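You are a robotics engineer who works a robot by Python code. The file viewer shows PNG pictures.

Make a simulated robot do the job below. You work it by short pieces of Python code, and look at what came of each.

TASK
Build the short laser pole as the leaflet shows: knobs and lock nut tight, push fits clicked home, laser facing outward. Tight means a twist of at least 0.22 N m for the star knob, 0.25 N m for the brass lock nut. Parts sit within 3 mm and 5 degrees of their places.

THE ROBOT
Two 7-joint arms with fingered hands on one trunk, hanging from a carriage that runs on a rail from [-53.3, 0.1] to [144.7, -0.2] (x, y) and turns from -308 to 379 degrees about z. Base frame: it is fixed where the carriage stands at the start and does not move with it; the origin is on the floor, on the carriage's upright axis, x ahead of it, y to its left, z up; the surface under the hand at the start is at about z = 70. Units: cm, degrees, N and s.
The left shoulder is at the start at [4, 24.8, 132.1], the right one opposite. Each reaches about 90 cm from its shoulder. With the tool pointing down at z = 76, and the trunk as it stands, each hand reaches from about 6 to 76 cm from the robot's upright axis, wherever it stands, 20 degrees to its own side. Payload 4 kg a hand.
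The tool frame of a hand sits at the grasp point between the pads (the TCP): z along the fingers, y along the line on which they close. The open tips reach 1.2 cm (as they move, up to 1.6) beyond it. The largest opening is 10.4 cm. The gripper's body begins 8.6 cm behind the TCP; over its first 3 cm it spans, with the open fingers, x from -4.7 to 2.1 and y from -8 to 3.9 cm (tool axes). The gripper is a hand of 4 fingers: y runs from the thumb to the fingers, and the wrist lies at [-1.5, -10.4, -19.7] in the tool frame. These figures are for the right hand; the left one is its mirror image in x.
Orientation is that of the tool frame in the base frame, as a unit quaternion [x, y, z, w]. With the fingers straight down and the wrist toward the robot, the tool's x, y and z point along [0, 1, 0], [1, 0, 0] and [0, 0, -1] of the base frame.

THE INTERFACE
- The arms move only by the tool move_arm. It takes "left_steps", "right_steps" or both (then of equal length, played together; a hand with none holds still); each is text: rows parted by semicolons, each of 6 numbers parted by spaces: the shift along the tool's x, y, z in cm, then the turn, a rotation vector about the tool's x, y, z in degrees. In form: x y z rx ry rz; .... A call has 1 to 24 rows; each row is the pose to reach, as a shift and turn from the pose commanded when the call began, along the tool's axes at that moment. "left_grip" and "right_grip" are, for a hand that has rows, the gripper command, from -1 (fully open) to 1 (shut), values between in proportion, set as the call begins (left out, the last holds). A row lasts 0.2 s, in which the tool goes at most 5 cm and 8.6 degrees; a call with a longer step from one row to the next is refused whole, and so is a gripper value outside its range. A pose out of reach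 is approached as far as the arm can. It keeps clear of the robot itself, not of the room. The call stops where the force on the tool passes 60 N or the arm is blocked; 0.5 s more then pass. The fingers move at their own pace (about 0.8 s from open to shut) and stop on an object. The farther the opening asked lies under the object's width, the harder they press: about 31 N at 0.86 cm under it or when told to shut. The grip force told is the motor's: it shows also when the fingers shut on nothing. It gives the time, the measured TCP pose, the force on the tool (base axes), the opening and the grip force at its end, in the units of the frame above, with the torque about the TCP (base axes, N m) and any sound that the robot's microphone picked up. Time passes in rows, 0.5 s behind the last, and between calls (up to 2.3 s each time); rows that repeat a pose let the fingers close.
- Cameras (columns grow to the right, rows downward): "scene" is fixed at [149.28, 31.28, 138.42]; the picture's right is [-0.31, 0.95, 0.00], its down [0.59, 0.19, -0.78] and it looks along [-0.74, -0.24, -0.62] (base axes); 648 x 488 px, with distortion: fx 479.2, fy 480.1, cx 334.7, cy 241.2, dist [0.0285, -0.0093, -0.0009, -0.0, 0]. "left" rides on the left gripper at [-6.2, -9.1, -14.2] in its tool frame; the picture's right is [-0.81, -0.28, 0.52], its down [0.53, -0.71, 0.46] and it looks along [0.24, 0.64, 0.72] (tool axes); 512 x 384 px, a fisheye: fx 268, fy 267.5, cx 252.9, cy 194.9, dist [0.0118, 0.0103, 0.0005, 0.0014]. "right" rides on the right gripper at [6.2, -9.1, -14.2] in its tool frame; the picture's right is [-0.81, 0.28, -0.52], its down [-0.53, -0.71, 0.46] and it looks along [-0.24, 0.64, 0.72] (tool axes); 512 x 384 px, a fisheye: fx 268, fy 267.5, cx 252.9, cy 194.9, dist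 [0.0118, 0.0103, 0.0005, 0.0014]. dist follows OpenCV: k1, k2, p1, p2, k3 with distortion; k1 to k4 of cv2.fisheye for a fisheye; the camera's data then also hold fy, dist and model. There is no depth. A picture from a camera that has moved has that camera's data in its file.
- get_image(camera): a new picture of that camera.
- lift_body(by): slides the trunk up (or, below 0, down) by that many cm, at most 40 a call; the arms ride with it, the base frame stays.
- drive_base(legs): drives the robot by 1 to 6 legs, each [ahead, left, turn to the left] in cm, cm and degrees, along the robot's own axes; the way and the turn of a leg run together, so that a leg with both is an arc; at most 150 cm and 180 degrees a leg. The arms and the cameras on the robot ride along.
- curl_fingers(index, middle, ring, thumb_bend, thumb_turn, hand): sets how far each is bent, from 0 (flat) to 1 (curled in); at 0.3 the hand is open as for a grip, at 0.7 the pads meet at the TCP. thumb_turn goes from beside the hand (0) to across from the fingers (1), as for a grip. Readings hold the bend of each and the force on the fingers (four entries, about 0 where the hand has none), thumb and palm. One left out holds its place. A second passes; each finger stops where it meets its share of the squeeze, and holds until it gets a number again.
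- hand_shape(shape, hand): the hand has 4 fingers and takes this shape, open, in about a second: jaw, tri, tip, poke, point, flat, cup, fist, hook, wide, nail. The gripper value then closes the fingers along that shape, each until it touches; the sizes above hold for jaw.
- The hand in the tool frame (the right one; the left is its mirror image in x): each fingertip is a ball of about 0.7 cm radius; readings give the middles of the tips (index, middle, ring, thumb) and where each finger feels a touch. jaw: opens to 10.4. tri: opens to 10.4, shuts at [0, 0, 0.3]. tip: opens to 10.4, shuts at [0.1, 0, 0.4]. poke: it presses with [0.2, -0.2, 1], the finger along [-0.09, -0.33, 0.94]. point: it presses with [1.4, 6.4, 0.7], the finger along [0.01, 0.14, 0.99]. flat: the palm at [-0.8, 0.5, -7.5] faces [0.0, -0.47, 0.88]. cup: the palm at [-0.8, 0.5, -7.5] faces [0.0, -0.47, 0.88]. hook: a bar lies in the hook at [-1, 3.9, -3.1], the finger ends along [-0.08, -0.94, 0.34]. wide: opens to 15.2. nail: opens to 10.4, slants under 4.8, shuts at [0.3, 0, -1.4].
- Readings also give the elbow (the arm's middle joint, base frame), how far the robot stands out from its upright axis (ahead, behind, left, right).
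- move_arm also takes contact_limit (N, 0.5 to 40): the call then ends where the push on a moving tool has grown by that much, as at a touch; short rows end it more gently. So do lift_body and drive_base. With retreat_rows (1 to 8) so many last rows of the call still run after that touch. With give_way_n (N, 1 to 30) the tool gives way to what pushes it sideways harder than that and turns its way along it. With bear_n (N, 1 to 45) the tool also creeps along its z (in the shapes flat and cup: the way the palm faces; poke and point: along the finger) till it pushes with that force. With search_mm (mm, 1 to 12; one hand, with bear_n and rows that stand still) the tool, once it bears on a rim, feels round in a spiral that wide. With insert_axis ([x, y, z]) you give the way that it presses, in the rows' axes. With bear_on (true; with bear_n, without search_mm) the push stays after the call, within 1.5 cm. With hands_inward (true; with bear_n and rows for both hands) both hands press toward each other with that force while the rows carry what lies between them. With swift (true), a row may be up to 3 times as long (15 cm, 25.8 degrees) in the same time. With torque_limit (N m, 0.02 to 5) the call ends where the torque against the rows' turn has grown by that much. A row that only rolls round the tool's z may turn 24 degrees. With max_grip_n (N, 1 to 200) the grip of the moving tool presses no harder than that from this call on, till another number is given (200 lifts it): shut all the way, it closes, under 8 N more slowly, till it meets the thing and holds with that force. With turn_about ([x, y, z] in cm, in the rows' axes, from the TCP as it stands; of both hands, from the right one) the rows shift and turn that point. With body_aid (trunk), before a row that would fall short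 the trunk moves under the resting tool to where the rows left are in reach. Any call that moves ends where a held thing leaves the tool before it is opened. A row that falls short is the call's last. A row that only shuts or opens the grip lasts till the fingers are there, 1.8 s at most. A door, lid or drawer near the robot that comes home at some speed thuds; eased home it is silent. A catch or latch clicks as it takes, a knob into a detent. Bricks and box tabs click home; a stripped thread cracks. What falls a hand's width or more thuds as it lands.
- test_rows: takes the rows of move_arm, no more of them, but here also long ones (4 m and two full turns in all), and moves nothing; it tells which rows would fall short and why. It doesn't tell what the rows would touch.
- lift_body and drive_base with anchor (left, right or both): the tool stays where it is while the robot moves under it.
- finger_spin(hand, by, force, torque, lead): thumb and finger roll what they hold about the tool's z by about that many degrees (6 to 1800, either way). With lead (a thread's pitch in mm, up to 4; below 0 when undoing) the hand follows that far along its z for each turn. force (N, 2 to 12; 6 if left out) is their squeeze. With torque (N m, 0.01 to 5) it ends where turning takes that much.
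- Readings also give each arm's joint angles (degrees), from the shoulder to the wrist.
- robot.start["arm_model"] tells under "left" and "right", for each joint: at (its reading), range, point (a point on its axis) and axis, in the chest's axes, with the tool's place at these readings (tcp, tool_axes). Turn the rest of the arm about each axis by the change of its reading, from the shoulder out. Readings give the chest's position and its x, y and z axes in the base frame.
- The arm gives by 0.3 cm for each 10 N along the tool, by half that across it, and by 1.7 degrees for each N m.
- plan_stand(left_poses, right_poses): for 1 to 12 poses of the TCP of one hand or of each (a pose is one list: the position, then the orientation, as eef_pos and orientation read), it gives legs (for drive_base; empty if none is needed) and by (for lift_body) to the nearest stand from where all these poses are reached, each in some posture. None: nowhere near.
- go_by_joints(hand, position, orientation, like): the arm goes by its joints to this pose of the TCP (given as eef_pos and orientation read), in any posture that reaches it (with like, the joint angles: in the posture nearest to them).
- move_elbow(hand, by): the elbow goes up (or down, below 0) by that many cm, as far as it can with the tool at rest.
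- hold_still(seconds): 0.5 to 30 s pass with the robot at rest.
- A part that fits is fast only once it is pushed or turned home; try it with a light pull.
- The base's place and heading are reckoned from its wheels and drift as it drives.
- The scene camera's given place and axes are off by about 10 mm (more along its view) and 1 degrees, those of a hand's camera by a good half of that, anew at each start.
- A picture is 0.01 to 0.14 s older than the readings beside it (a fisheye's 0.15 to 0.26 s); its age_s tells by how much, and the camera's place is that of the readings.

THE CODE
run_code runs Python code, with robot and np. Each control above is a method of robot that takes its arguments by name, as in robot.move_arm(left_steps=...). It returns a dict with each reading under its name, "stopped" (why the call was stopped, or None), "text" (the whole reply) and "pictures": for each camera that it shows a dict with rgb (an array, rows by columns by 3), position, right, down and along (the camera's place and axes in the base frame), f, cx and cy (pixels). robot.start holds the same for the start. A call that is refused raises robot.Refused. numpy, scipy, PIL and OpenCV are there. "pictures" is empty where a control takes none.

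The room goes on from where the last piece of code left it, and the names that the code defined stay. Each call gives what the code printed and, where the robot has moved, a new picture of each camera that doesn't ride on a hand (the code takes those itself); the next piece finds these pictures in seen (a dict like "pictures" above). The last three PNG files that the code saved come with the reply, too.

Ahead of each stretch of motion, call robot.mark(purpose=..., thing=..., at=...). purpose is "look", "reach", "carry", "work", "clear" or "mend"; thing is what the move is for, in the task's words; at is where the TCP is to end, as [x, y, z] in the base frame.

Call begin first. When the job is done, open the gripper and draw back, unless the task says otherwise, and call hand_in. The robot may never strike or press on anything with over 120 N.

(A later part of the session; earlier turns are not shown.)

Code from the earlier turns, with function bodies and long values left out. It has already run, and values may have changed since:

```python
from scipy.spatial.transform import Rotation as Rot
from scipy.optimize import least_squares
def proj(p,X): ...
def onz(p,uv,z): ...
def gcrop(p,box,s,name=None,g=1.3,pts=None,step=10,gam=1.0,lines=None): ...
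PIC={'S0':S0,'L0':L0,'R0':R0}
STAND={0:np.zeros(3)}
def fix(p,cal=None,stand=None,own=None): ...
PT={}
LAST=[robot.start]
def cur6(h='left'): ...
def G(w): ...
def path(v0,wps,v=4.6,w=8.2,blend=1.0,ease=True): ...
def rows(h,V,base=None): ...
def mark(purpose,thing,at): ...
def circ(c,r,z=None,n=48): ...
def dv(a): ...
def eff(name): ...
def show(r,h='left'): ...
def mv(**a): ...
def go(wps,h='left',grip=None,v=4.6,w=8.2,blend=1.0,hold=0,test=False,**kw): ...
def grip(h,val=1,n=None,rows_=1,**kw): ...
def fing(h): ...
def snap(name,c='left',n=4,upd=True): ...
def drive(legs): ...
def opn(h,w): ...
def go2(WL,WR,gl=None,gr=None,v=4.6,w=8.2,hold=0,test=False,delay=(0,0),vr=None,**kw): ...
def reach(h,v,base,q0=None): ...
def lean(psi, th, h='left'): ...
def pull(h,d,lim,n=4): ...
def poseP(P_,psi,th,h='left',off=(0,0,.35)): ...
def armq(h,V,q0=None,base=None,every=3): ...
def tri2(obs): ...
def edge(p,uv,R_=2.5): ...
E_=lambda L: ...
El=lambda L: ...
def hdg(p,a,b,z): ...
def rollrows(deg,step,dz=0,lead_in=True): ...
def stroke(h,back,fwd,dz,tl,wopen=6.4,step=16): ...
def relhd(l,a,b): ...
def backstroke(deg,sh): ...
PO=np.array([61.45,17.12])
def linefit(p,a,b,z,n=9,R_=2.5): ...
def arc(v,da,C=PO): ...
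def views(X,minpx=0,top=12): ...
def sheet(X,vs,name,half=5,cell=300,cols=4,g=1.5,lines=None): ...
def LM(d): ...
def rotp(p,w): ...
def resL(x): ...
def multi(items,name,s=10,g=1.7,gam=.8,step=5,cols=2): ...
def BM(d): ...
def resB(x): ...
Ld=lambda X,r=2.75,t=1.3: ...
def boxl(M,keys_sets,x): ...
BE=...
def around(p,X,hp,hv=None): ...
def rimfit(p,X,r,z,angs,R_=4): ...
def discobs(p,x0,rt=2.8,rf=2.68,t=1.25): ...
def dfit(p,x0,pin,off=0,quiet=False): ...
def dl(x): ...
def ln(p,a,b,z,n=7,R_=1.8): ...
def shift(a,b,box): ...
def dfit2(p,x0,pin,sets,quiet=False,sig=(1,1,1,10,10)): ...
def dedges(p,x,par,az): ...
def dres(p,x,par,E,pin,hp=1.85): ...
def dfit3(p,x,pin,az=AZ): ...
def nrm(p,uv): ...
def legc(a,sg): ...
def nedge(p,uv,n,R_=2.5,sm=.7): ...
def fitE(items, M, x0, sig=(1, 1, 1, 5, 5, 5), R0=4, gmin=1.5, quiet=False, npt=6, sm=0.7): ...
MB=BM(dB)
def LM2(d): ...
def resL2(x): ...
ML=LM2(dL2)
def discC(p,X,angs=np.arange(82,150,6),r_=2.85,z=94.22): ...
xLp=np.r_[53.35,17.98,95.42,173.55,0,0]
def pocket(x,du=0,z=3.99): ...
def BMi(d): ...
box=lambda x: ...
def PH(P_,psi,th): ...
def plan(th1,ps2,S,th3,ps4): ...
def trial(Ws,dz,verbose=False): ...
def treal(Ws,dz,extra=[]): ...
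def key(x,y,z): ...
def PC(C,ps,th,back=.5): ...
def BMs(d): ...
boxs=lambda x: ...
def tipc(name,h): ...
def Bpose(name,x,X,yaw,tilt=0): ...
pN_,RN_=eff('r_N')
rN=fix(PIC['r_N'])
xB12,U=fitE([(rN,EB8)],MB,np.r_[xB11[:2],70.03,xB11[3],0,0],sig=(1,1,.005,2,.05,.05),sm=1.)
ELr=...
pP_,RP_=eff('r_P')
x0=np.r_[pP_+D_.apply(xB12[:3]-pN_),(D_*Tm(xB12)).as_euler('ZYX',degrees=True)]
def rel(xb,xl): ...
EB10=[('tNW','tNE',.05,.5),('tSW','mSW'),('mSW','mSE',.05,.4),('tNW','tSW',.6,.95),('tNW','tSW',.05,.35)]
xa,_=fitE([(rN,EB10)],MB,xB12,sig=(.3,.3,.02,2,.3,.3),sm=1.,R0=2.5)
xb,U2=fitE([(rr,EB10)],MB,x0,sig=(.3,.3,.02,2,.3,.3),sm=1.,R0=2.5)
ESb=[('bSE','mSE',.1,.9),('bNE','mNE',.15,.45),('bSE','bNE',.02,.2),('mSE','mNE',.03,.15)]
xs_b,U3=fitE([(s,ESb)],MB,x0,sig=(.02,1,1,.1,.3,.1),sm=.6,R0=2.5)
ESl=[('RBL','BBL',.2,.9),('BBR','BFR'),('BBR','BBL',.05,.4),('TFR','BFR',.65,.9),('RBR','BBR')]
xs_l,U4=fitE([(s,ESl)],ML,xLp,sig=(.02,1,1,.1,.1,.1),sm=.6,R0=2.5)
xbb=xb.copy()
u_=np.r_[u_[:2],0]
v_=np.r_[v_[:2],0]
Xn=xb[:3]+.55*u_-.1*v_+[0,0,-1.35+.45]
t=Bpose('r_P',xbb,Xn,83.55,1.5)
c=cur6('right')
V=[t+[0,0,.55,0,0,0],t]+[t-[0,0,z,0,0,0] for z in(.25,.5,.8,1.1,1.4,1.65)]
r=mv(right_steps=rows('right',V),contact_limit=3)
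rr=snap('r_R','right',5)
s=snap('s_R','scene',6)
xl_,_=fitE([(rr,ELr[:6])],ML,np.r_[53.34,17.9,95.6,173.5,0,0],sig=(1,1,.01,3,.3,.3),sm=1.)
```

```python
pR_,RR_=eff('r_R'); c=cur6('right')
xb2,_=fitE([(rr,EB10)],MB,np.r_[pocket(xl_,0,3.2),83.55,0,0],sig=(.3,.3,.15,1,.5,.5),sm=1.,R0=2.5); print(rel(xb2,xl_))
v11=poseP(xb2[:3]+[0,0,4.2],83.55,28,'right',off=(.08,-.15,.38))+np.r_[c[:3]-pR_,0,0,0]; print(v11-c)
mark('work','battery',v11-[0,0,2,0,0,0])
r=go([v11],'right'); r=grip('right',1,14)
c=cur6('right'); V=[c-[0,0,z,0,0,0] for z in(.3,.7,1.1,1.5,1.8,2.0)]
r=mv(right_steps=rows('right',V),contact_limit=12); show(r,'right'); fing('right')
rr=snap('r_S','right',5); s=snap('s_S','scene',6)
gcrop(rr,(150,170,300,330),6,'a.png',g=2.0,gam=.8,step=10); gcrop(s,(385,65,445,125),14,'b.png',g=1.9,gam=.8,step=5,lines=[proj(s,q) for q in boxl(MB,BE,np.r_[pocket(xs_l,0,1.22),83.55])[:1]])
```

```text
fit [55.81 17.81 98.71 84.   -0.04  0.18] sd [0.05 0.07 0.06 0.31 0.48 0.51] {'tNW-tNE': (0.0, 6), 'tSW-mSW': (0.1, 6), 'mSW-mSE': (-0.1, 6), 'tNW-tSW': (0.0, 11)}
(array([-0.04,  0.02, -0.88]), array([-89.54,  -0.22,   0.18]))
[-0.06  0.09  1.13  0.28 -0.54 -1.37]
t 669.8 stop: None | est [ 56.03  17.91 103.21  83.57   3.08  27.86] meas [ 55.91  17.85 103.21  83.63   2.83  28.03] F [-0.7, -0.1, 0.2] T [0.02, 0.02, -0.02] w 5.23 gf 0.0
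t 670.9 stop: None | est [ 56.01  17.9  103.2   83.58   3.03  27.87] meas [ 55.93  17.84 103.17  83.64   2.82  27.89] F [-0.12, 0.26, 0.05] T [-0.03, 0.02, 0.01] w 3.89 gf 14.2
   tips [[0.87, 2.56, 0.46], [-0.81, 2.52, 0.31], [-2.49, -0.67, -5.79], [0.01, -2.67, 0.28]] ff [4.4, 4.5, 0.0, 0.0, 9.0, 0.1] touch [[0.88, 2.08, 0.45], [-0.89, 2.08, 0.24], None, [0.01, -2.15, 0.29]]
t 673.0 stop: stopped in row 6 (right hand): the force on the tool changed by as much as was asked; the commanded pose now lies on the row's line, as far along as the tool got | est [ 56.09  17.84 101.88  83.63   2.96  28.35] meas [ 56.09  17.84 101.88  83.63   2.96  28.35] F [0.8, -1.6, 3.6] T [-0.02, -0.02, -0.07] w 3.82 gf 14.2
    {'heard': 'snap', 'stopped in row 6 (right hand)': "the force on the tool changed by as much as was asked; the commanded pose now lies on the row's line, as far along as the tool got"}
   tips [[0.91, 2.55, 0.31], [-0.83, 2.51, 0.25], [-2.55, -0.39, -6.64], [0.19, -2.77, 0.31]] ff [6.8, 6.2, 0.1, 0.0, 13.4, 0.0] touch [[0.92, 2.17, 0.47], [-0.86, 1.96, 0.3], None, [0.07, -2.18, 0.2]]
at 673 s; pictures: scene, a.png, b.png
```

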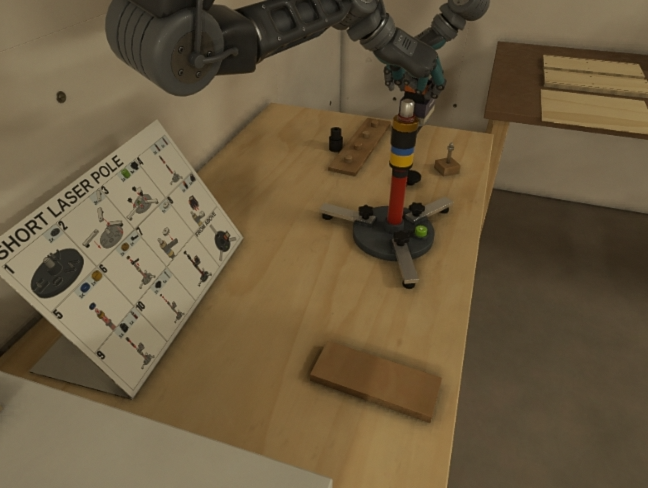

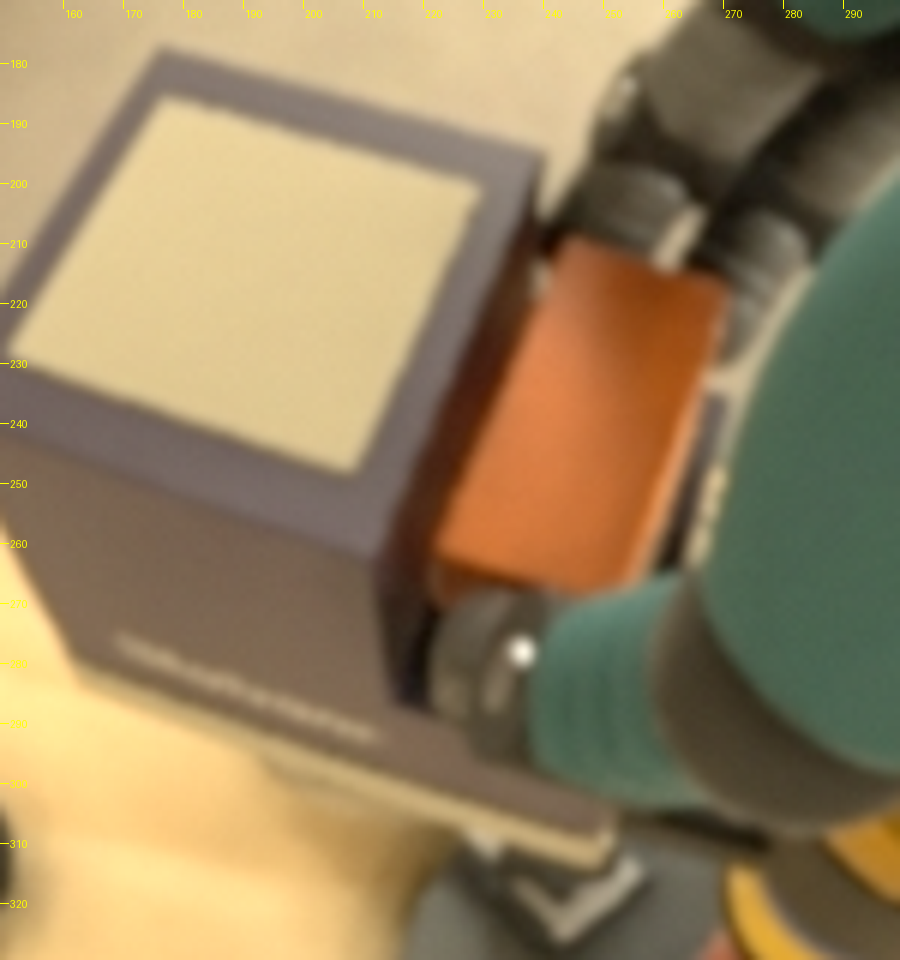

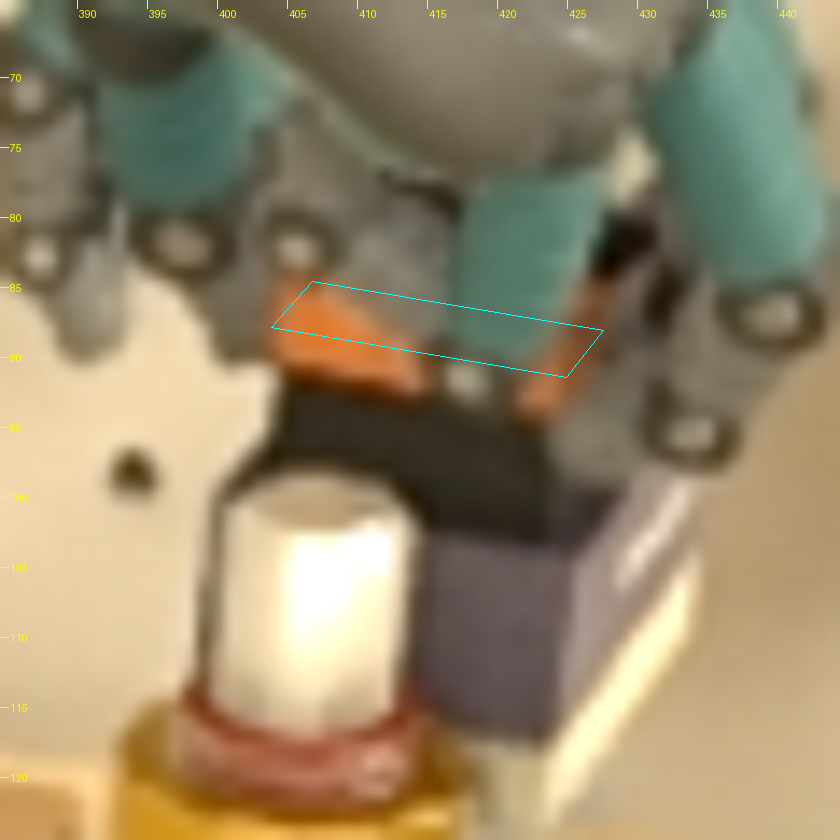

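```python
r=pull('right',.4,9,n=3); fing('right')
r=LAST[0]
tg={'tube':[8.9,11.4,77.3],'cap':[27,-7.5,75],'pin':[28.55,24.8,76],'pad':[38.26,16.46,71.5],'p106':[61.45,17.1,105.5],'p114':[61.45,17.1,114],'p123':[61.45,17.1,123]}
for bx in(52,46):
    base=[bx,89,r['chest position'][2]]
    for ps in(-90,-60,-30):
        out=[]
        for k,X in tg.items():
            q,err,el,mg=reach('left',X+[ps,0,0],base,q0=[30,60,-95,110,80,-60,-120]); out.append('%s e%.0f m%.0f j6 %.0f'%(k,err,mg,q[5]))
        print(bx,ps,' | '.join(out))
```

```text
t 674.5 stop: None | est [ 56.11  17.84 102.24  83.45   3.    28.08] meas [ 56.2   17.79 102.14  83.17   3.15  27.63] F [-0.9, -0.3, -3.1] T [-0.08, -0.03, -0.16] w 3.74 gf 14.1
   tips [[0.91, 2.51, 0.41], [-0.75, 2.47, 0.48], [-2.55, -0.39, -6.64], [-0.08, -2.68, 0.31]] ff [7.2, 5.6, 0.1, 0.1, 12.2, 0.0] touch [[0.99, 2.18, 0.68], [-0.85, 1.98, 0.32], None, [-0.14, -2.13, 0.3]]
52 -90 tube e0 m12 j6 -57 | cap e0 m49 j6 -48 | pin e0 m22 j6 -69 | pad e0 m29 j6 -63 | p106 e0 m28 j6 -83 | p114 e0 m28 j6 -84 | p123 e0 m27 j6 -84
52 -60 tube e0 m15 j6 -56 | cap e0 m53 j6 -31 | pin e0 m34 j6 -63 | pad e0 m41 j6 -53 | p106 e0 m38 j6 -73 | p114 e0 m29 j6 -75 | p123 e0 m23 j6 -76
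52 -30 tube e0 m21 j6 -54 | cap e0 m39 j6 -21 | pin e0 m48 j6 -51 | pad e0 m49 j6 -40 | p106 e0 m28 j6 -65 | p114 e0 m19 j6 -70 | p123 e0 m12 j6 -72
46 -90 tube e0 m21 j6 -58 | cap e0 m52 j6 -52 | pin e0 m26 j6 -70 | pad e0 m25 j6 -64 | p106 e0 m17 j6 -84 | p114 e0 m17 j6 -85 | p123 e0 m17 j6 -85
46 -60 tube e0 m26 j6 -52 | cap e0 m56 j6 -34 | pin e0 m40 j6 -62 | pad e0 m35 j6 -53 | p106 e0 m27 j6 -74 | p114 e0 m27 j6 -75 | p123 e0 m25 j6 -76
46 -30 tube e0 m30 j6 -47 | cap e0 m57 j6 -13 | pin e0 m54 j6 -48 | pad e0 m42 j6 -38 | p106 e0 m35 j6 -65 | p114 e0 m28 j6 -70 | p123 e0 m22 j6 -71
at 674 s; pictures: scene
```

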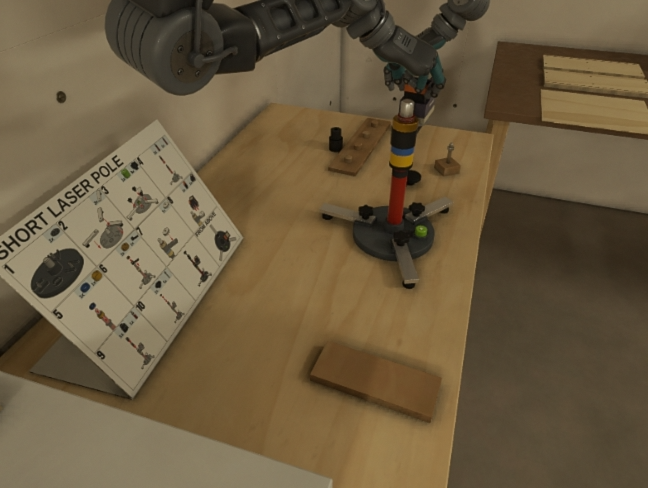

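```python
mark('clear','battery',cur6('right'))
opn('right',5.6)
rr=snap('r_T','right',5); s=snap('s_T','scene',6)
xl2,_=fitE([(rr,ELr[:6])],ML,np.r_[53.34,17.9,95.6,173.5,0,0],sig=(1,1,.01,3,.3,.3),sm=1.)
xb3,_=fitE([(rr,EB10)],MB,np.r_[pocket(xl2,0,1.7),83.55,0,0],sig=(.1,.05,.3,1,.5,.5),sm=1.,R0=2.5); print(rel(xb3,xl2))
xs_l2,U4=fitE([(s,ESl)],ML,xLp,sig=(.02,.1,1,3,.1,.1),sm=.6,R0=2.5)
print('laser in scene',shift(fix(PIC['s_R']),s,(415,104,436,124)))
gcrop(rr,(130,150,300,340),5,'a.png',g=2.0,gam=.8,step=10,lines=[proj(rr,q) for q in boxl(MB,BE,np.r_[pocket(xl2,0,1.7),83.55])[:1]])
print(STAND,PT.keys() if hasattr(PT,'keys') else PT)
```

```text
t 676.4 stop: None | est [ 56.1   17.87 102.26  83.5    3.01  28.03] meas [ 56.08  17.93 102.3   83.64   3.05  27.88] F [0.23, -0.25, -1.88] T [0.04, 0.0, 0.04] w 5.59 gf 0.1
fit [ 53.36  17.8   95.6  173.58   0.16   0.81] sd [0.03 0.04 0.01 0.3  0.26 0.33] {'WFL-WFR': (0.0, 6), 'WFR-WBR': (0.1, 6), 'WBL-WFL': (0.2, 6), 'WBL-WBR': (-0.1, 6), 'TFR-TBR': (0.1, 6), 'TFL-TFR': (0.1, 6)}
fit [55.8  17.67 97.28 83.74  0.6   0.  ] sd [0.04 0.09 0.08 0.32 0.82 0.44] {'tNW-tNE': (0.1, 6), 'tSW-mSW': (0.1, 6), 'mSW-mSE': (-0.1, 6), 'tNW-tSW': (0.0, 11)}
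(array([ 0.01, -0.12, -2.31]), array([-89.84,  -0.21,   0.16]))
fit [ 53.35  17.9   95.6  173.75   0.01  -0.  ] sd [0.02 0.04 0.04 0.61 0.1  0.1 ] {'RBL-BBL': (0.3, 6), 'BBR-BFR': (0.2, 6), 'BBR-BBL': (0.1, 5), 'TFR-BFR': (0.2, 3), 'RBR-BBR': (-0.2, 5)}
laser in scene [-0.02  0.01]
{0: array([0., 0., 0.]), 1: array([-0.,  0.,  0.]), 2: array([ 0.03,  0.17, -0.12]), 3: array([ 0.12, -0.13,  0.14]), 4: array([ 0.15, -0.04,  0.  ]), 5: array([0.14, 0.19, 0.02])} dict_keys(['hubtop', 'tube1top', 'tube2top', 'studA', 'studB', 'studC', 'socket', 'yellow', 'pad', 'blue', 'knob1', 'knob2', 'knob3', 'vial', 'leg1h', 'leg2h', 'leg3h', 'brpin', 'pin', 'laser', 'batt', 'leafc', 'l3c1', 'l3c2', 'l2c1', 'l2c2', 'bd1', 'bd2', 'l1c1', 'l1c2', 'disc', 'rB1', 'rB2', 'rA1'])
at 676 s; pictures: scene, a.png
```

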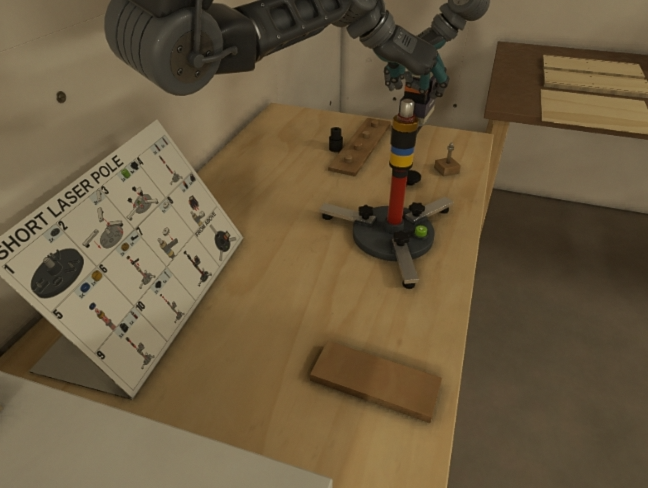

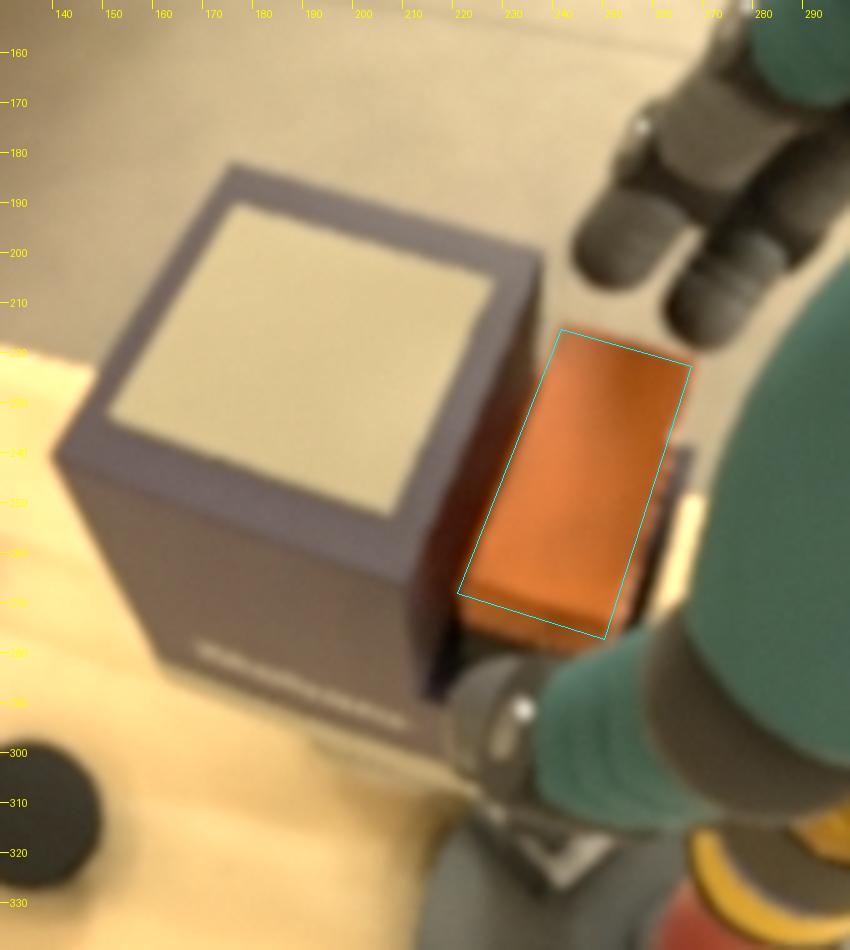

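```python
c=cur6('right'); WR=[c+[.8,0,3.4,0,0,0],np.r_[66,13,107.5,lean(98,18,'right')],[90,5,101,140,0,0]]
WL=[[28.9,11.4,86,-55,0,0]]
t=go2(WL,WR,test=True); armq('right',path(c,WR),every=3)
if t.startswith('every'):
    mark('clear','battery',WR[-1])
    r=go2(WL,WR,gl=G(5.4))
    if not r['stopped']:
        mark('reach','top tube',[8.9,11.4,86])
        r=drive([[0,20,0]])
l=snap('l_v','left',4); s=snap('s_v','scene',3)
XT=np.array([8.9,11.4,70.]); profT=[(1.56,0),(1.56,8.45),(1.2,8.45),(.96,11.2)]
gcrop(l,(0,0,512,384),2.2,'a.png',g=1.5,step=20,lines=[proj(l,circ(XT+[0,0,z],r_)) for r_,z in profT])
```

```text
10 rows: every row is in reach
[ 57.  18. 104.  85.   3.  27.] q [-19.  18. -71. 119. -45. -64.  90.] err 0.0 el [100.  -6. 121.]
[ 68.  12. 107. 102.  -2.  16.] q [-19.  41. -74. 138. -39. -65.  76.] err 0.0 el [112.  -5. 126.]
[ 80.   8. 104. 123.  -1.   7.] q [-17.  69. -78. 140. -46. -48.  77.] err 0.0 el [122.  -1. 137.]
[ 90.   5. 101. 140.   0.   0.] q [-16.  84. -81. 136. -58. -34.  81.] err 0.0 el [125.   2. 145.]
t 678.9 stop: None | est [ 28.95  11.42  86.04 -54.95   0.05   0.06] meas [ 29.    11.43  86.07 -54.92   0.07   0.14] F [-0.4, -0.7, 0.8] T [-0.01, 0.01, -0.01] w 5.34 gf 0.1
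t 678.9 stop: None | est [ 90.01   4.96 101.02 139.94  -0.03  -0.02] meas [ 90.06   4.94 101.03 139.71  -0.1   -0.05] F [-0.2, 0.1, 0.5] T [-0.02, -0.03, 0.04] w 5.59 gf 0.0
t 680.8 stop: None | est [  9.21  11.65  86.13 -55.18   0.08   0.14] meas [  9.21  11.65  86.13 -55.18   0.08   0.14] F [-0.4, 0.1, -0.4] T [0.01, 0.0, -0.02] w 5.34 gf 0.1
t 680.8 stop: None | est [ 70.27   4.78 100.98 139.41  -0.21  -0.1 ] meas [ 70.27   4.78 100.98 139.41  -0.21  -0.1 ] F [-0.4, 0.4, -0.6] T [-0.02, -0.02, -0.02] w 5.59 gf 0.0
[47.97, -0.23, 88.3]
at 681 s; pictures: scene, a.png
```

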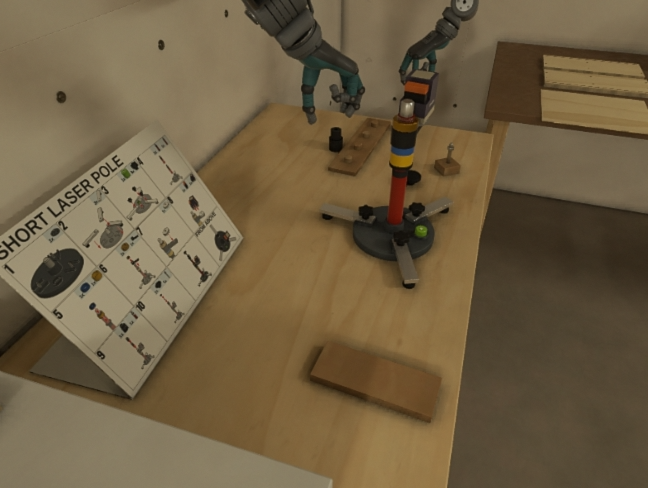

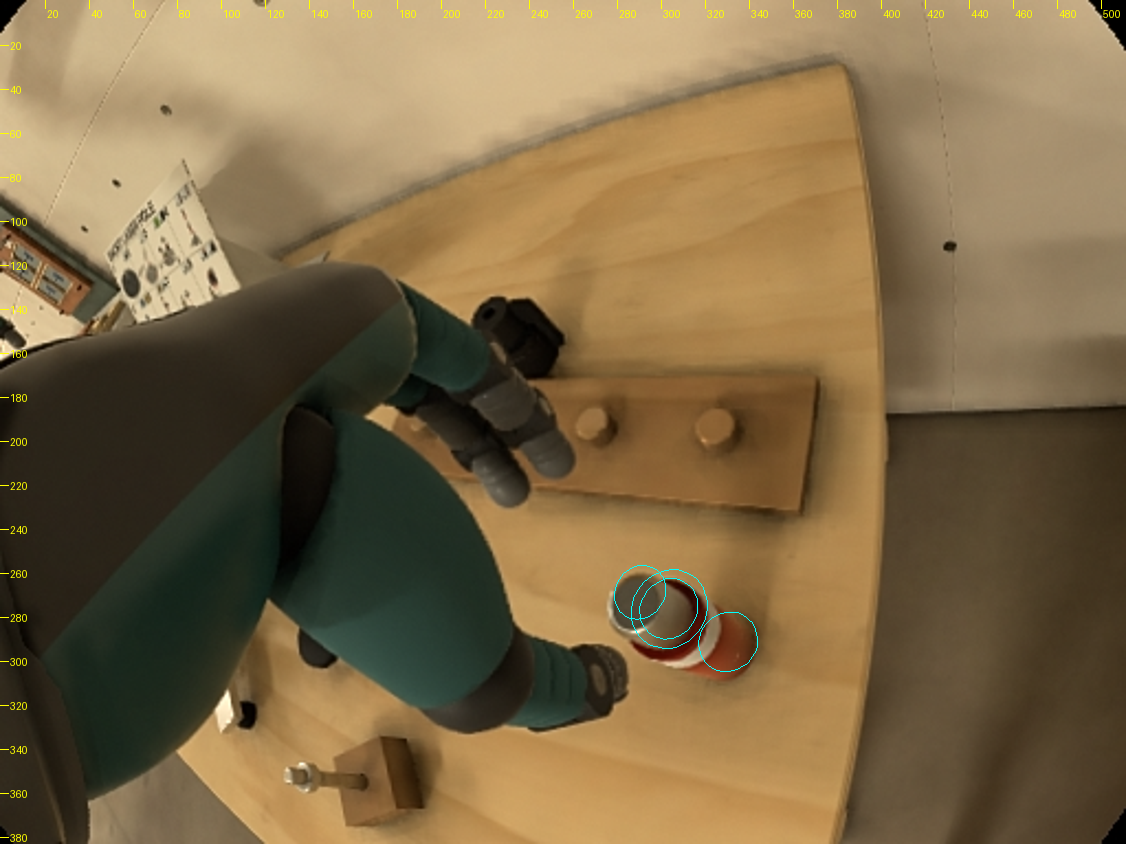

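```python
gcrop(l,(265,245,355,320),12,'a.png',g=1.6,step=5)
multi([('l_v',(205,125,265,180)),('l_v',(120,325,200,380)),('l_u',(300,130,360,190))],'b.png',s=8,g=2.6,gam=.8,cols=2)
```

```text
at 681 s; pictures: a.png, b.png
```

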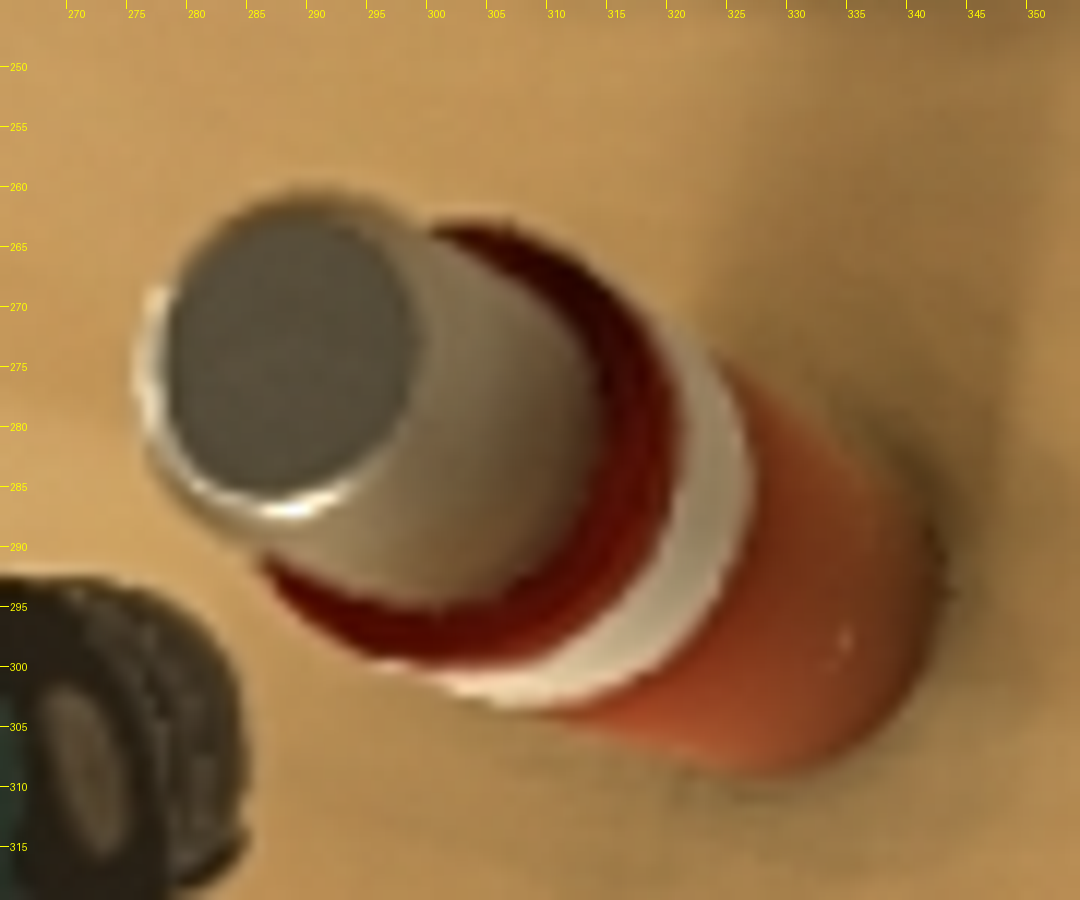

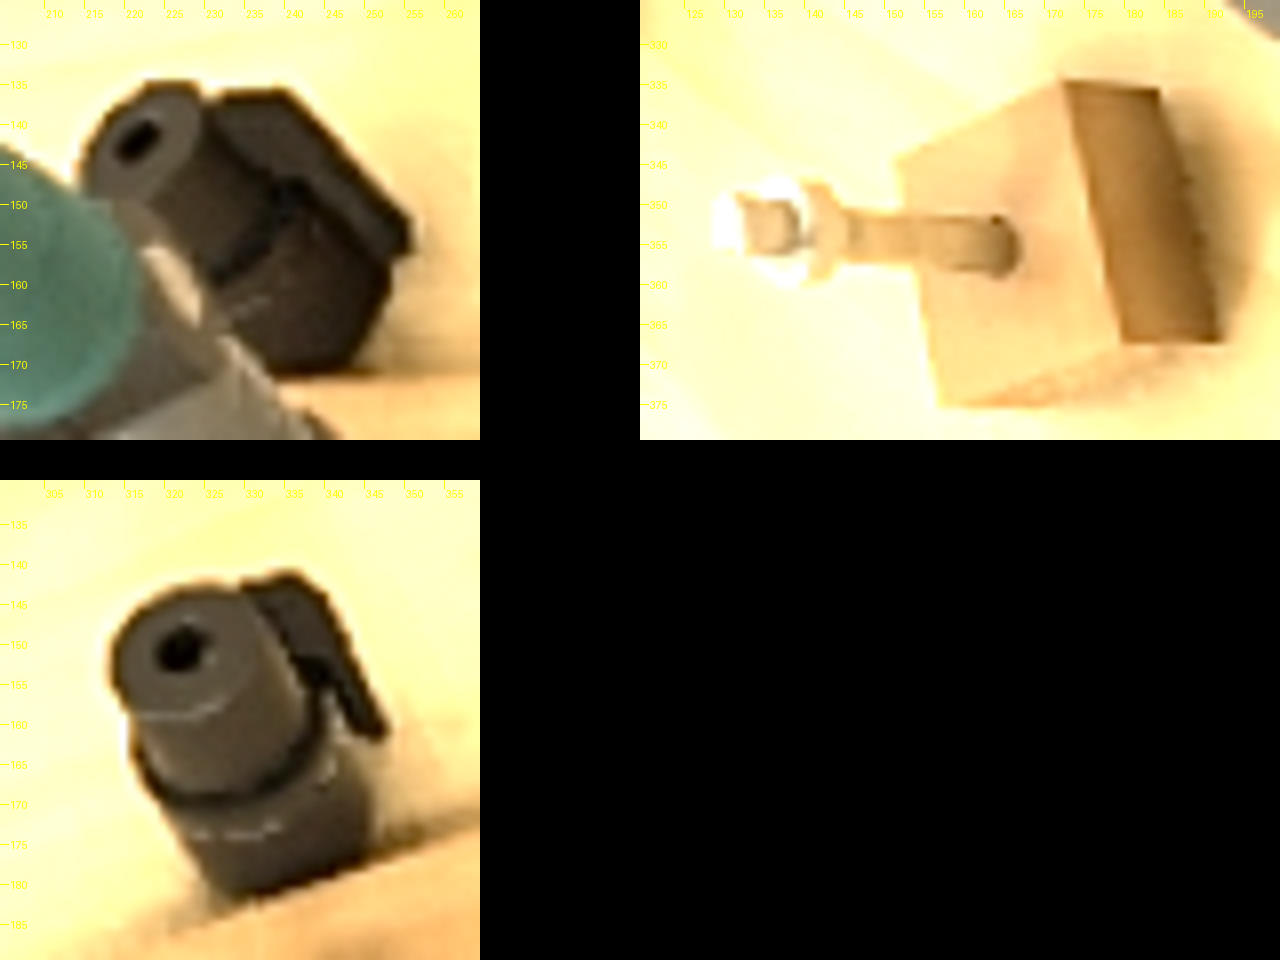

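```python
def cpts(p,X,r_,z,angs,R=None,R_=2.5):
    R=R or Rot.identity(); U=[]
    for a in angs:
        u=proj(p,X+R.apply([np.r_[r_*dv(a)[:2],z],np.r_[r_*dv(a+2)[:2],z]])); d=u[1]-u[0]; d/=np.linalg.norm(d); U.append(nedge(p,u[0],np.array([d[1],-d[0]]),R_)[0])
    return np.array(U)
def cres(p,X,r_,z,U,R=None):
    R=R or Rot.identity(); C=proj(p,X+R.apply(circ([0,0,z],r_,n=180))); out=[]
    for uv in U:
        i=np.argmin(np.linalg.norm(C[:-1]-uv,axis=1)); t=C[(i+1)%180]-C[i-1 if i else 179]; t/=np.linalg.norm(t); out.append((uv-C[i])@[t[1],-t[0]])
    return np.array(out)
def camaz(p,X): d=p['position']-X; return np.degrees(np.arctan2(d[1],d[0]))
X_=onz(l,np.array([[288.8,274.0]]),81.2); print(X_); q=np.r_[X_[:2],11.2,.96,8.45,7.8,6.4,1.6]
for it in range(3):
    X=np.r_[q[:2],70]; az=camaz(l,X)
    sets=[(lambda q:(1.56,0),az+np.arange(-60,61,15)),(lambda q:(q[3],q[2]),np.arange(0,360,30)),(lambda q:(1.2,q[4]),az+np.arange(-60,61,15)),(lambda q:(q[7],q[5]),az+np.arange(-60,61,15)),(lambda q:(q[7],q[6]),az+np.arange(-60,61,15))]
    UU=[cpts(l,X,*f(q),an,R_=2.5 if it else 3) for f,an in sets]
    o=least_squares(lambda q:np.concatenate([cres(l,np.r_[q[:2],70],*f(q),U) for (f,an),U in zip(sets,UU)]+[[(q[7]-1.6)/.05]]),q,loss='soft_l1',f_scale=.4,diff_step=1e-5); q=o.x
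print(q,np.abs(o.fun).max()); qT=q.copy()
gcrop(l,(265,245,355,320),10,'a.png',g=1.6,step=5,pts=np.concatenate(UU))
c=cur6('left'); vT=np.r_[qT[:2]+.15*dv(-55)[:2],77.3,-55,0,0]+np.r_[c[:3]-eff('l_v')[0],0,0,0]; print(vT)
mark('reach','top tube',vT)
r=go([np.r_[vT[:2],83,vT[3:]],vT],'left',v=3,hold=1,grip=G(4.8)); fing('left')
if np.linalg.norm(r['left_ft_force'])<3: grip('left',1,14,rows_=2)
l=snap('l_w','left',4); gcrop(l,(195,185,325,320),7,'b.png',g=1.6,step=10,lines=[proj(l,circ(np.r_[qT[:2],70+z],r_)) for r_,z in ((1.56,0),(1.6,qT[6]),(.96,qT[2]))])
```

```text
[ 8.92 11.83 81.2 ]
[ 8.88 11.87 11.41  0.91  8.83  8.19  6.49  1.59] 2.5080247544658754
[  8.97  11.75  77.3  -55.     0.     0.  ]
t 682.0 stop: None | est [  9.06  11.7   77.2  -55.02  -0.08  -0.08] meas [  9.19  11.63  77.05 -55.07  -0.11  -0.03] F [-0.4, 0.8, 0.2] T [0.02, 0.0, 0.03] w 4.67 gf 0.0
   tips [[-0.91, 3.01, 0.43], [0.92, 3.05, 0.39], [2.51, -0.67, -5.54], [-0.04, -3.18, 0.32]] ff [0.0, 0.0, 0.0, 0.0, 0.0, 0.0] touch None
t 683.9 stop: None | est [  9.03  11.69  77.19 -55.07  -0.06  -0.04] meas [  8.96  11.67  77.16 -55.18   0.     0.  ] F [0.01, -0.03, 0.06] T [0.02, -0.03, 0.02] w 2.36 gf 10.0
   tips [[-0.86, 1.68, 0.44], [0.93, 1.73, 0.46], [2.52, -0.6, -6.19], [-0.01, -2.24, 0.3]] ff [3.8, 5.2, 0.0, 0.1, 9.1, 0.0] touch [[-0.73, 1.25, 0.4], [0.7, 1.23, 0.43], None, [-0.12, -1.71, 0.35]]
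at 684 s; pictures: scene, a.png, b.png
```

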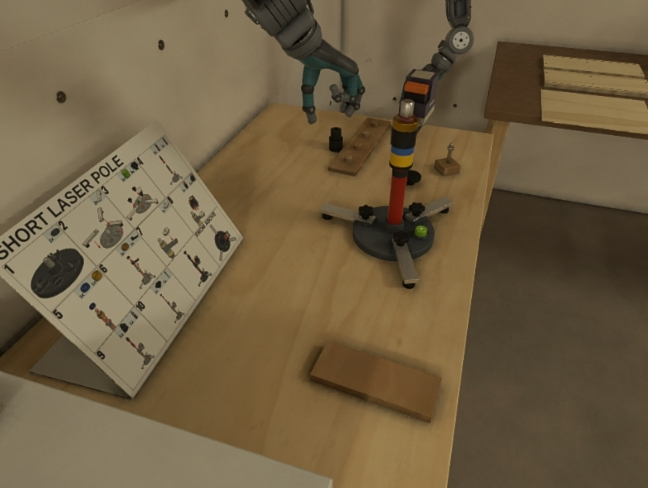

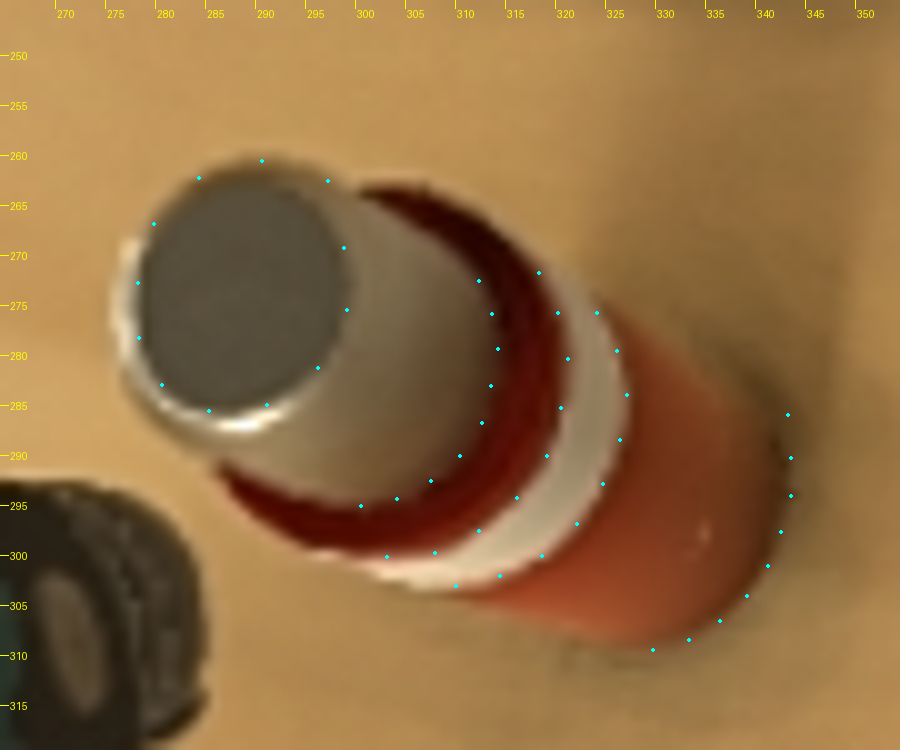

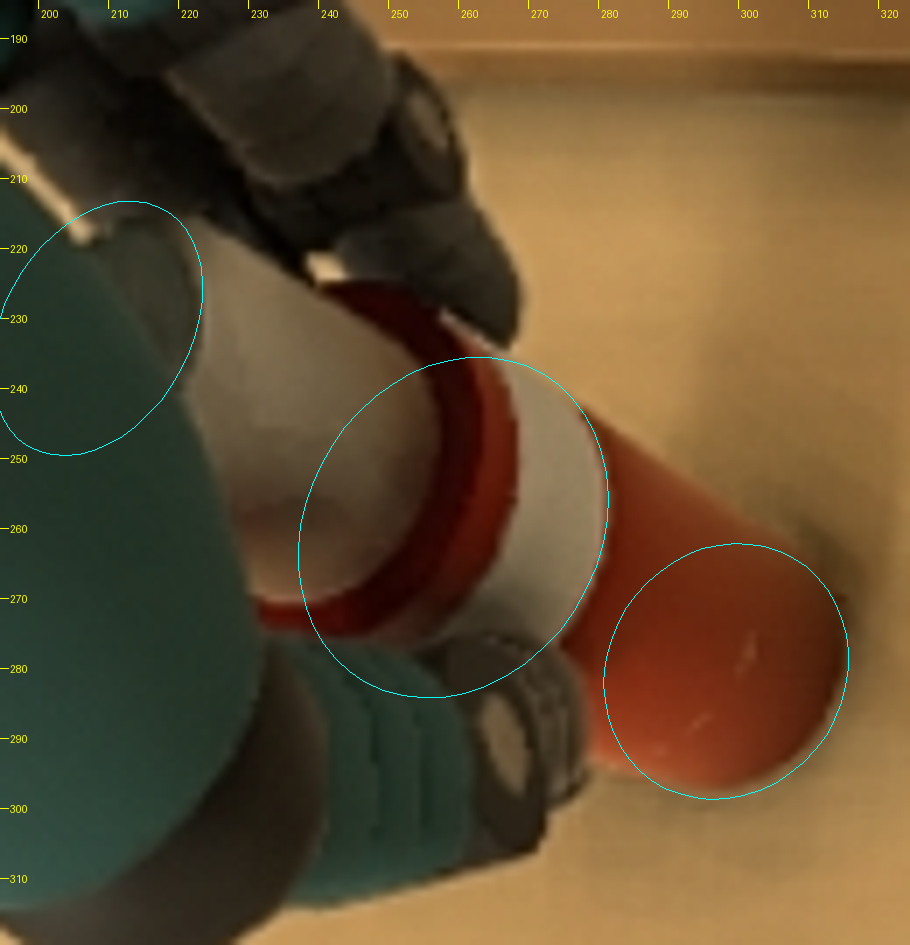

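```python
c=cur6('left'); mark('carry','top tube',[61.45,17.12,106])
r=go([c+[0,0,.6,0,0,0],c+[0,0,2,0,0,0]],'left',v=1.2); fing('left')
snap('l_x','left',2,upd=False); dsh=shift(PIC['l_w'],PIC['l_x'],(240,235,280,272)); print('shift',dsh)
pw_,Rw_=eff('l_w')
WL=[[16,12,92,-55,0,0],[40,13,112,-55,0,0],[56,15.5,113,-55,0,0],[61.55,17.0,111.5,-55,0,0]]; WR=[[84,2,99,140,0,0]]
t=go2(WL,WR,test=True)
if t.startswith('every') and np.abs(dsh).max()<3:
    r=go2(WL,WR,hold=3,vr=2.5); fing('left')
l=snap('l_y','left',4); s=snap('s_y','scene',6)
gcrop(l,(200,190,380,350),6,'a.png',g=1.6,step=10,lines=[proj(l,circ(np.r_[PO,z],r_)) for r_,z in ((.96,101.55),(1.56,98.85),(2.42,98.1))])
gcrop(s,(380,30,450,130),9,'b.png',g=1.6,step=5)
```

```text
t 684.8 stop: None | est [  9.    11.67  79.2  -55.09  -0.02  -0.01] meas [  9.02  11.5   79.18 -55.18   0.     0.  ] F [-0.3, -0.1, -1.0] T [0.01, -0.03, 0.02] w 2.31 gf 13.9
   tips [[-0.86, 1.68, 0.44], [0.93, 1.73, 0.46], [2.53, -0.5, -6.52], [-0.01, -2.17, 0.35]] ff [6.6, 6.5, 0.1, 0.0, 13.2, 0.0] touch [[-0.68, 1.2, 0.42], [0.72, 1.32, 0.43], None, [-0.16, -1.66, 0.27]]
shift [ 0.06 -0.01]
16 rows: every row is in reach
t 688.7 stop: None | est [ 61.54  16.87 111.49 -55.11   0.01   0.01] meas [ 61.48  16.82 111.46 -55.18  -0.14   0.08] F [0.3, 0.2, -0.76] T [0.0, 0.0, 0.03] w 2.22 gf 14.1
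t 688.7 stop: None | est [ 83.94   1.92  99.03 139.85  -0.01  -0.02] meas [ 83.9    1.89  99.05 139.82   0.     0.  ] F [0.07, 0.22, -0.2] T [-0.01, 0.0, 0.0] w 5.59 gf 0.0
   tips [[-0.91, 1.63, 0.35], [0.93, 1.73, 0.46], [2.54, -0.48, -6.61], [0.01, -2.21, 0.25]] ff [6.4, 6.9, 0.1, 0.0, 12.9, 0.1] touch [[-0.67, 1.25, 0.45], [0.86, 1.35, 0.38], None, [-0.02, -1.66, 0.33]]
at 689 s; pictures: scene, a.png, b.png
```

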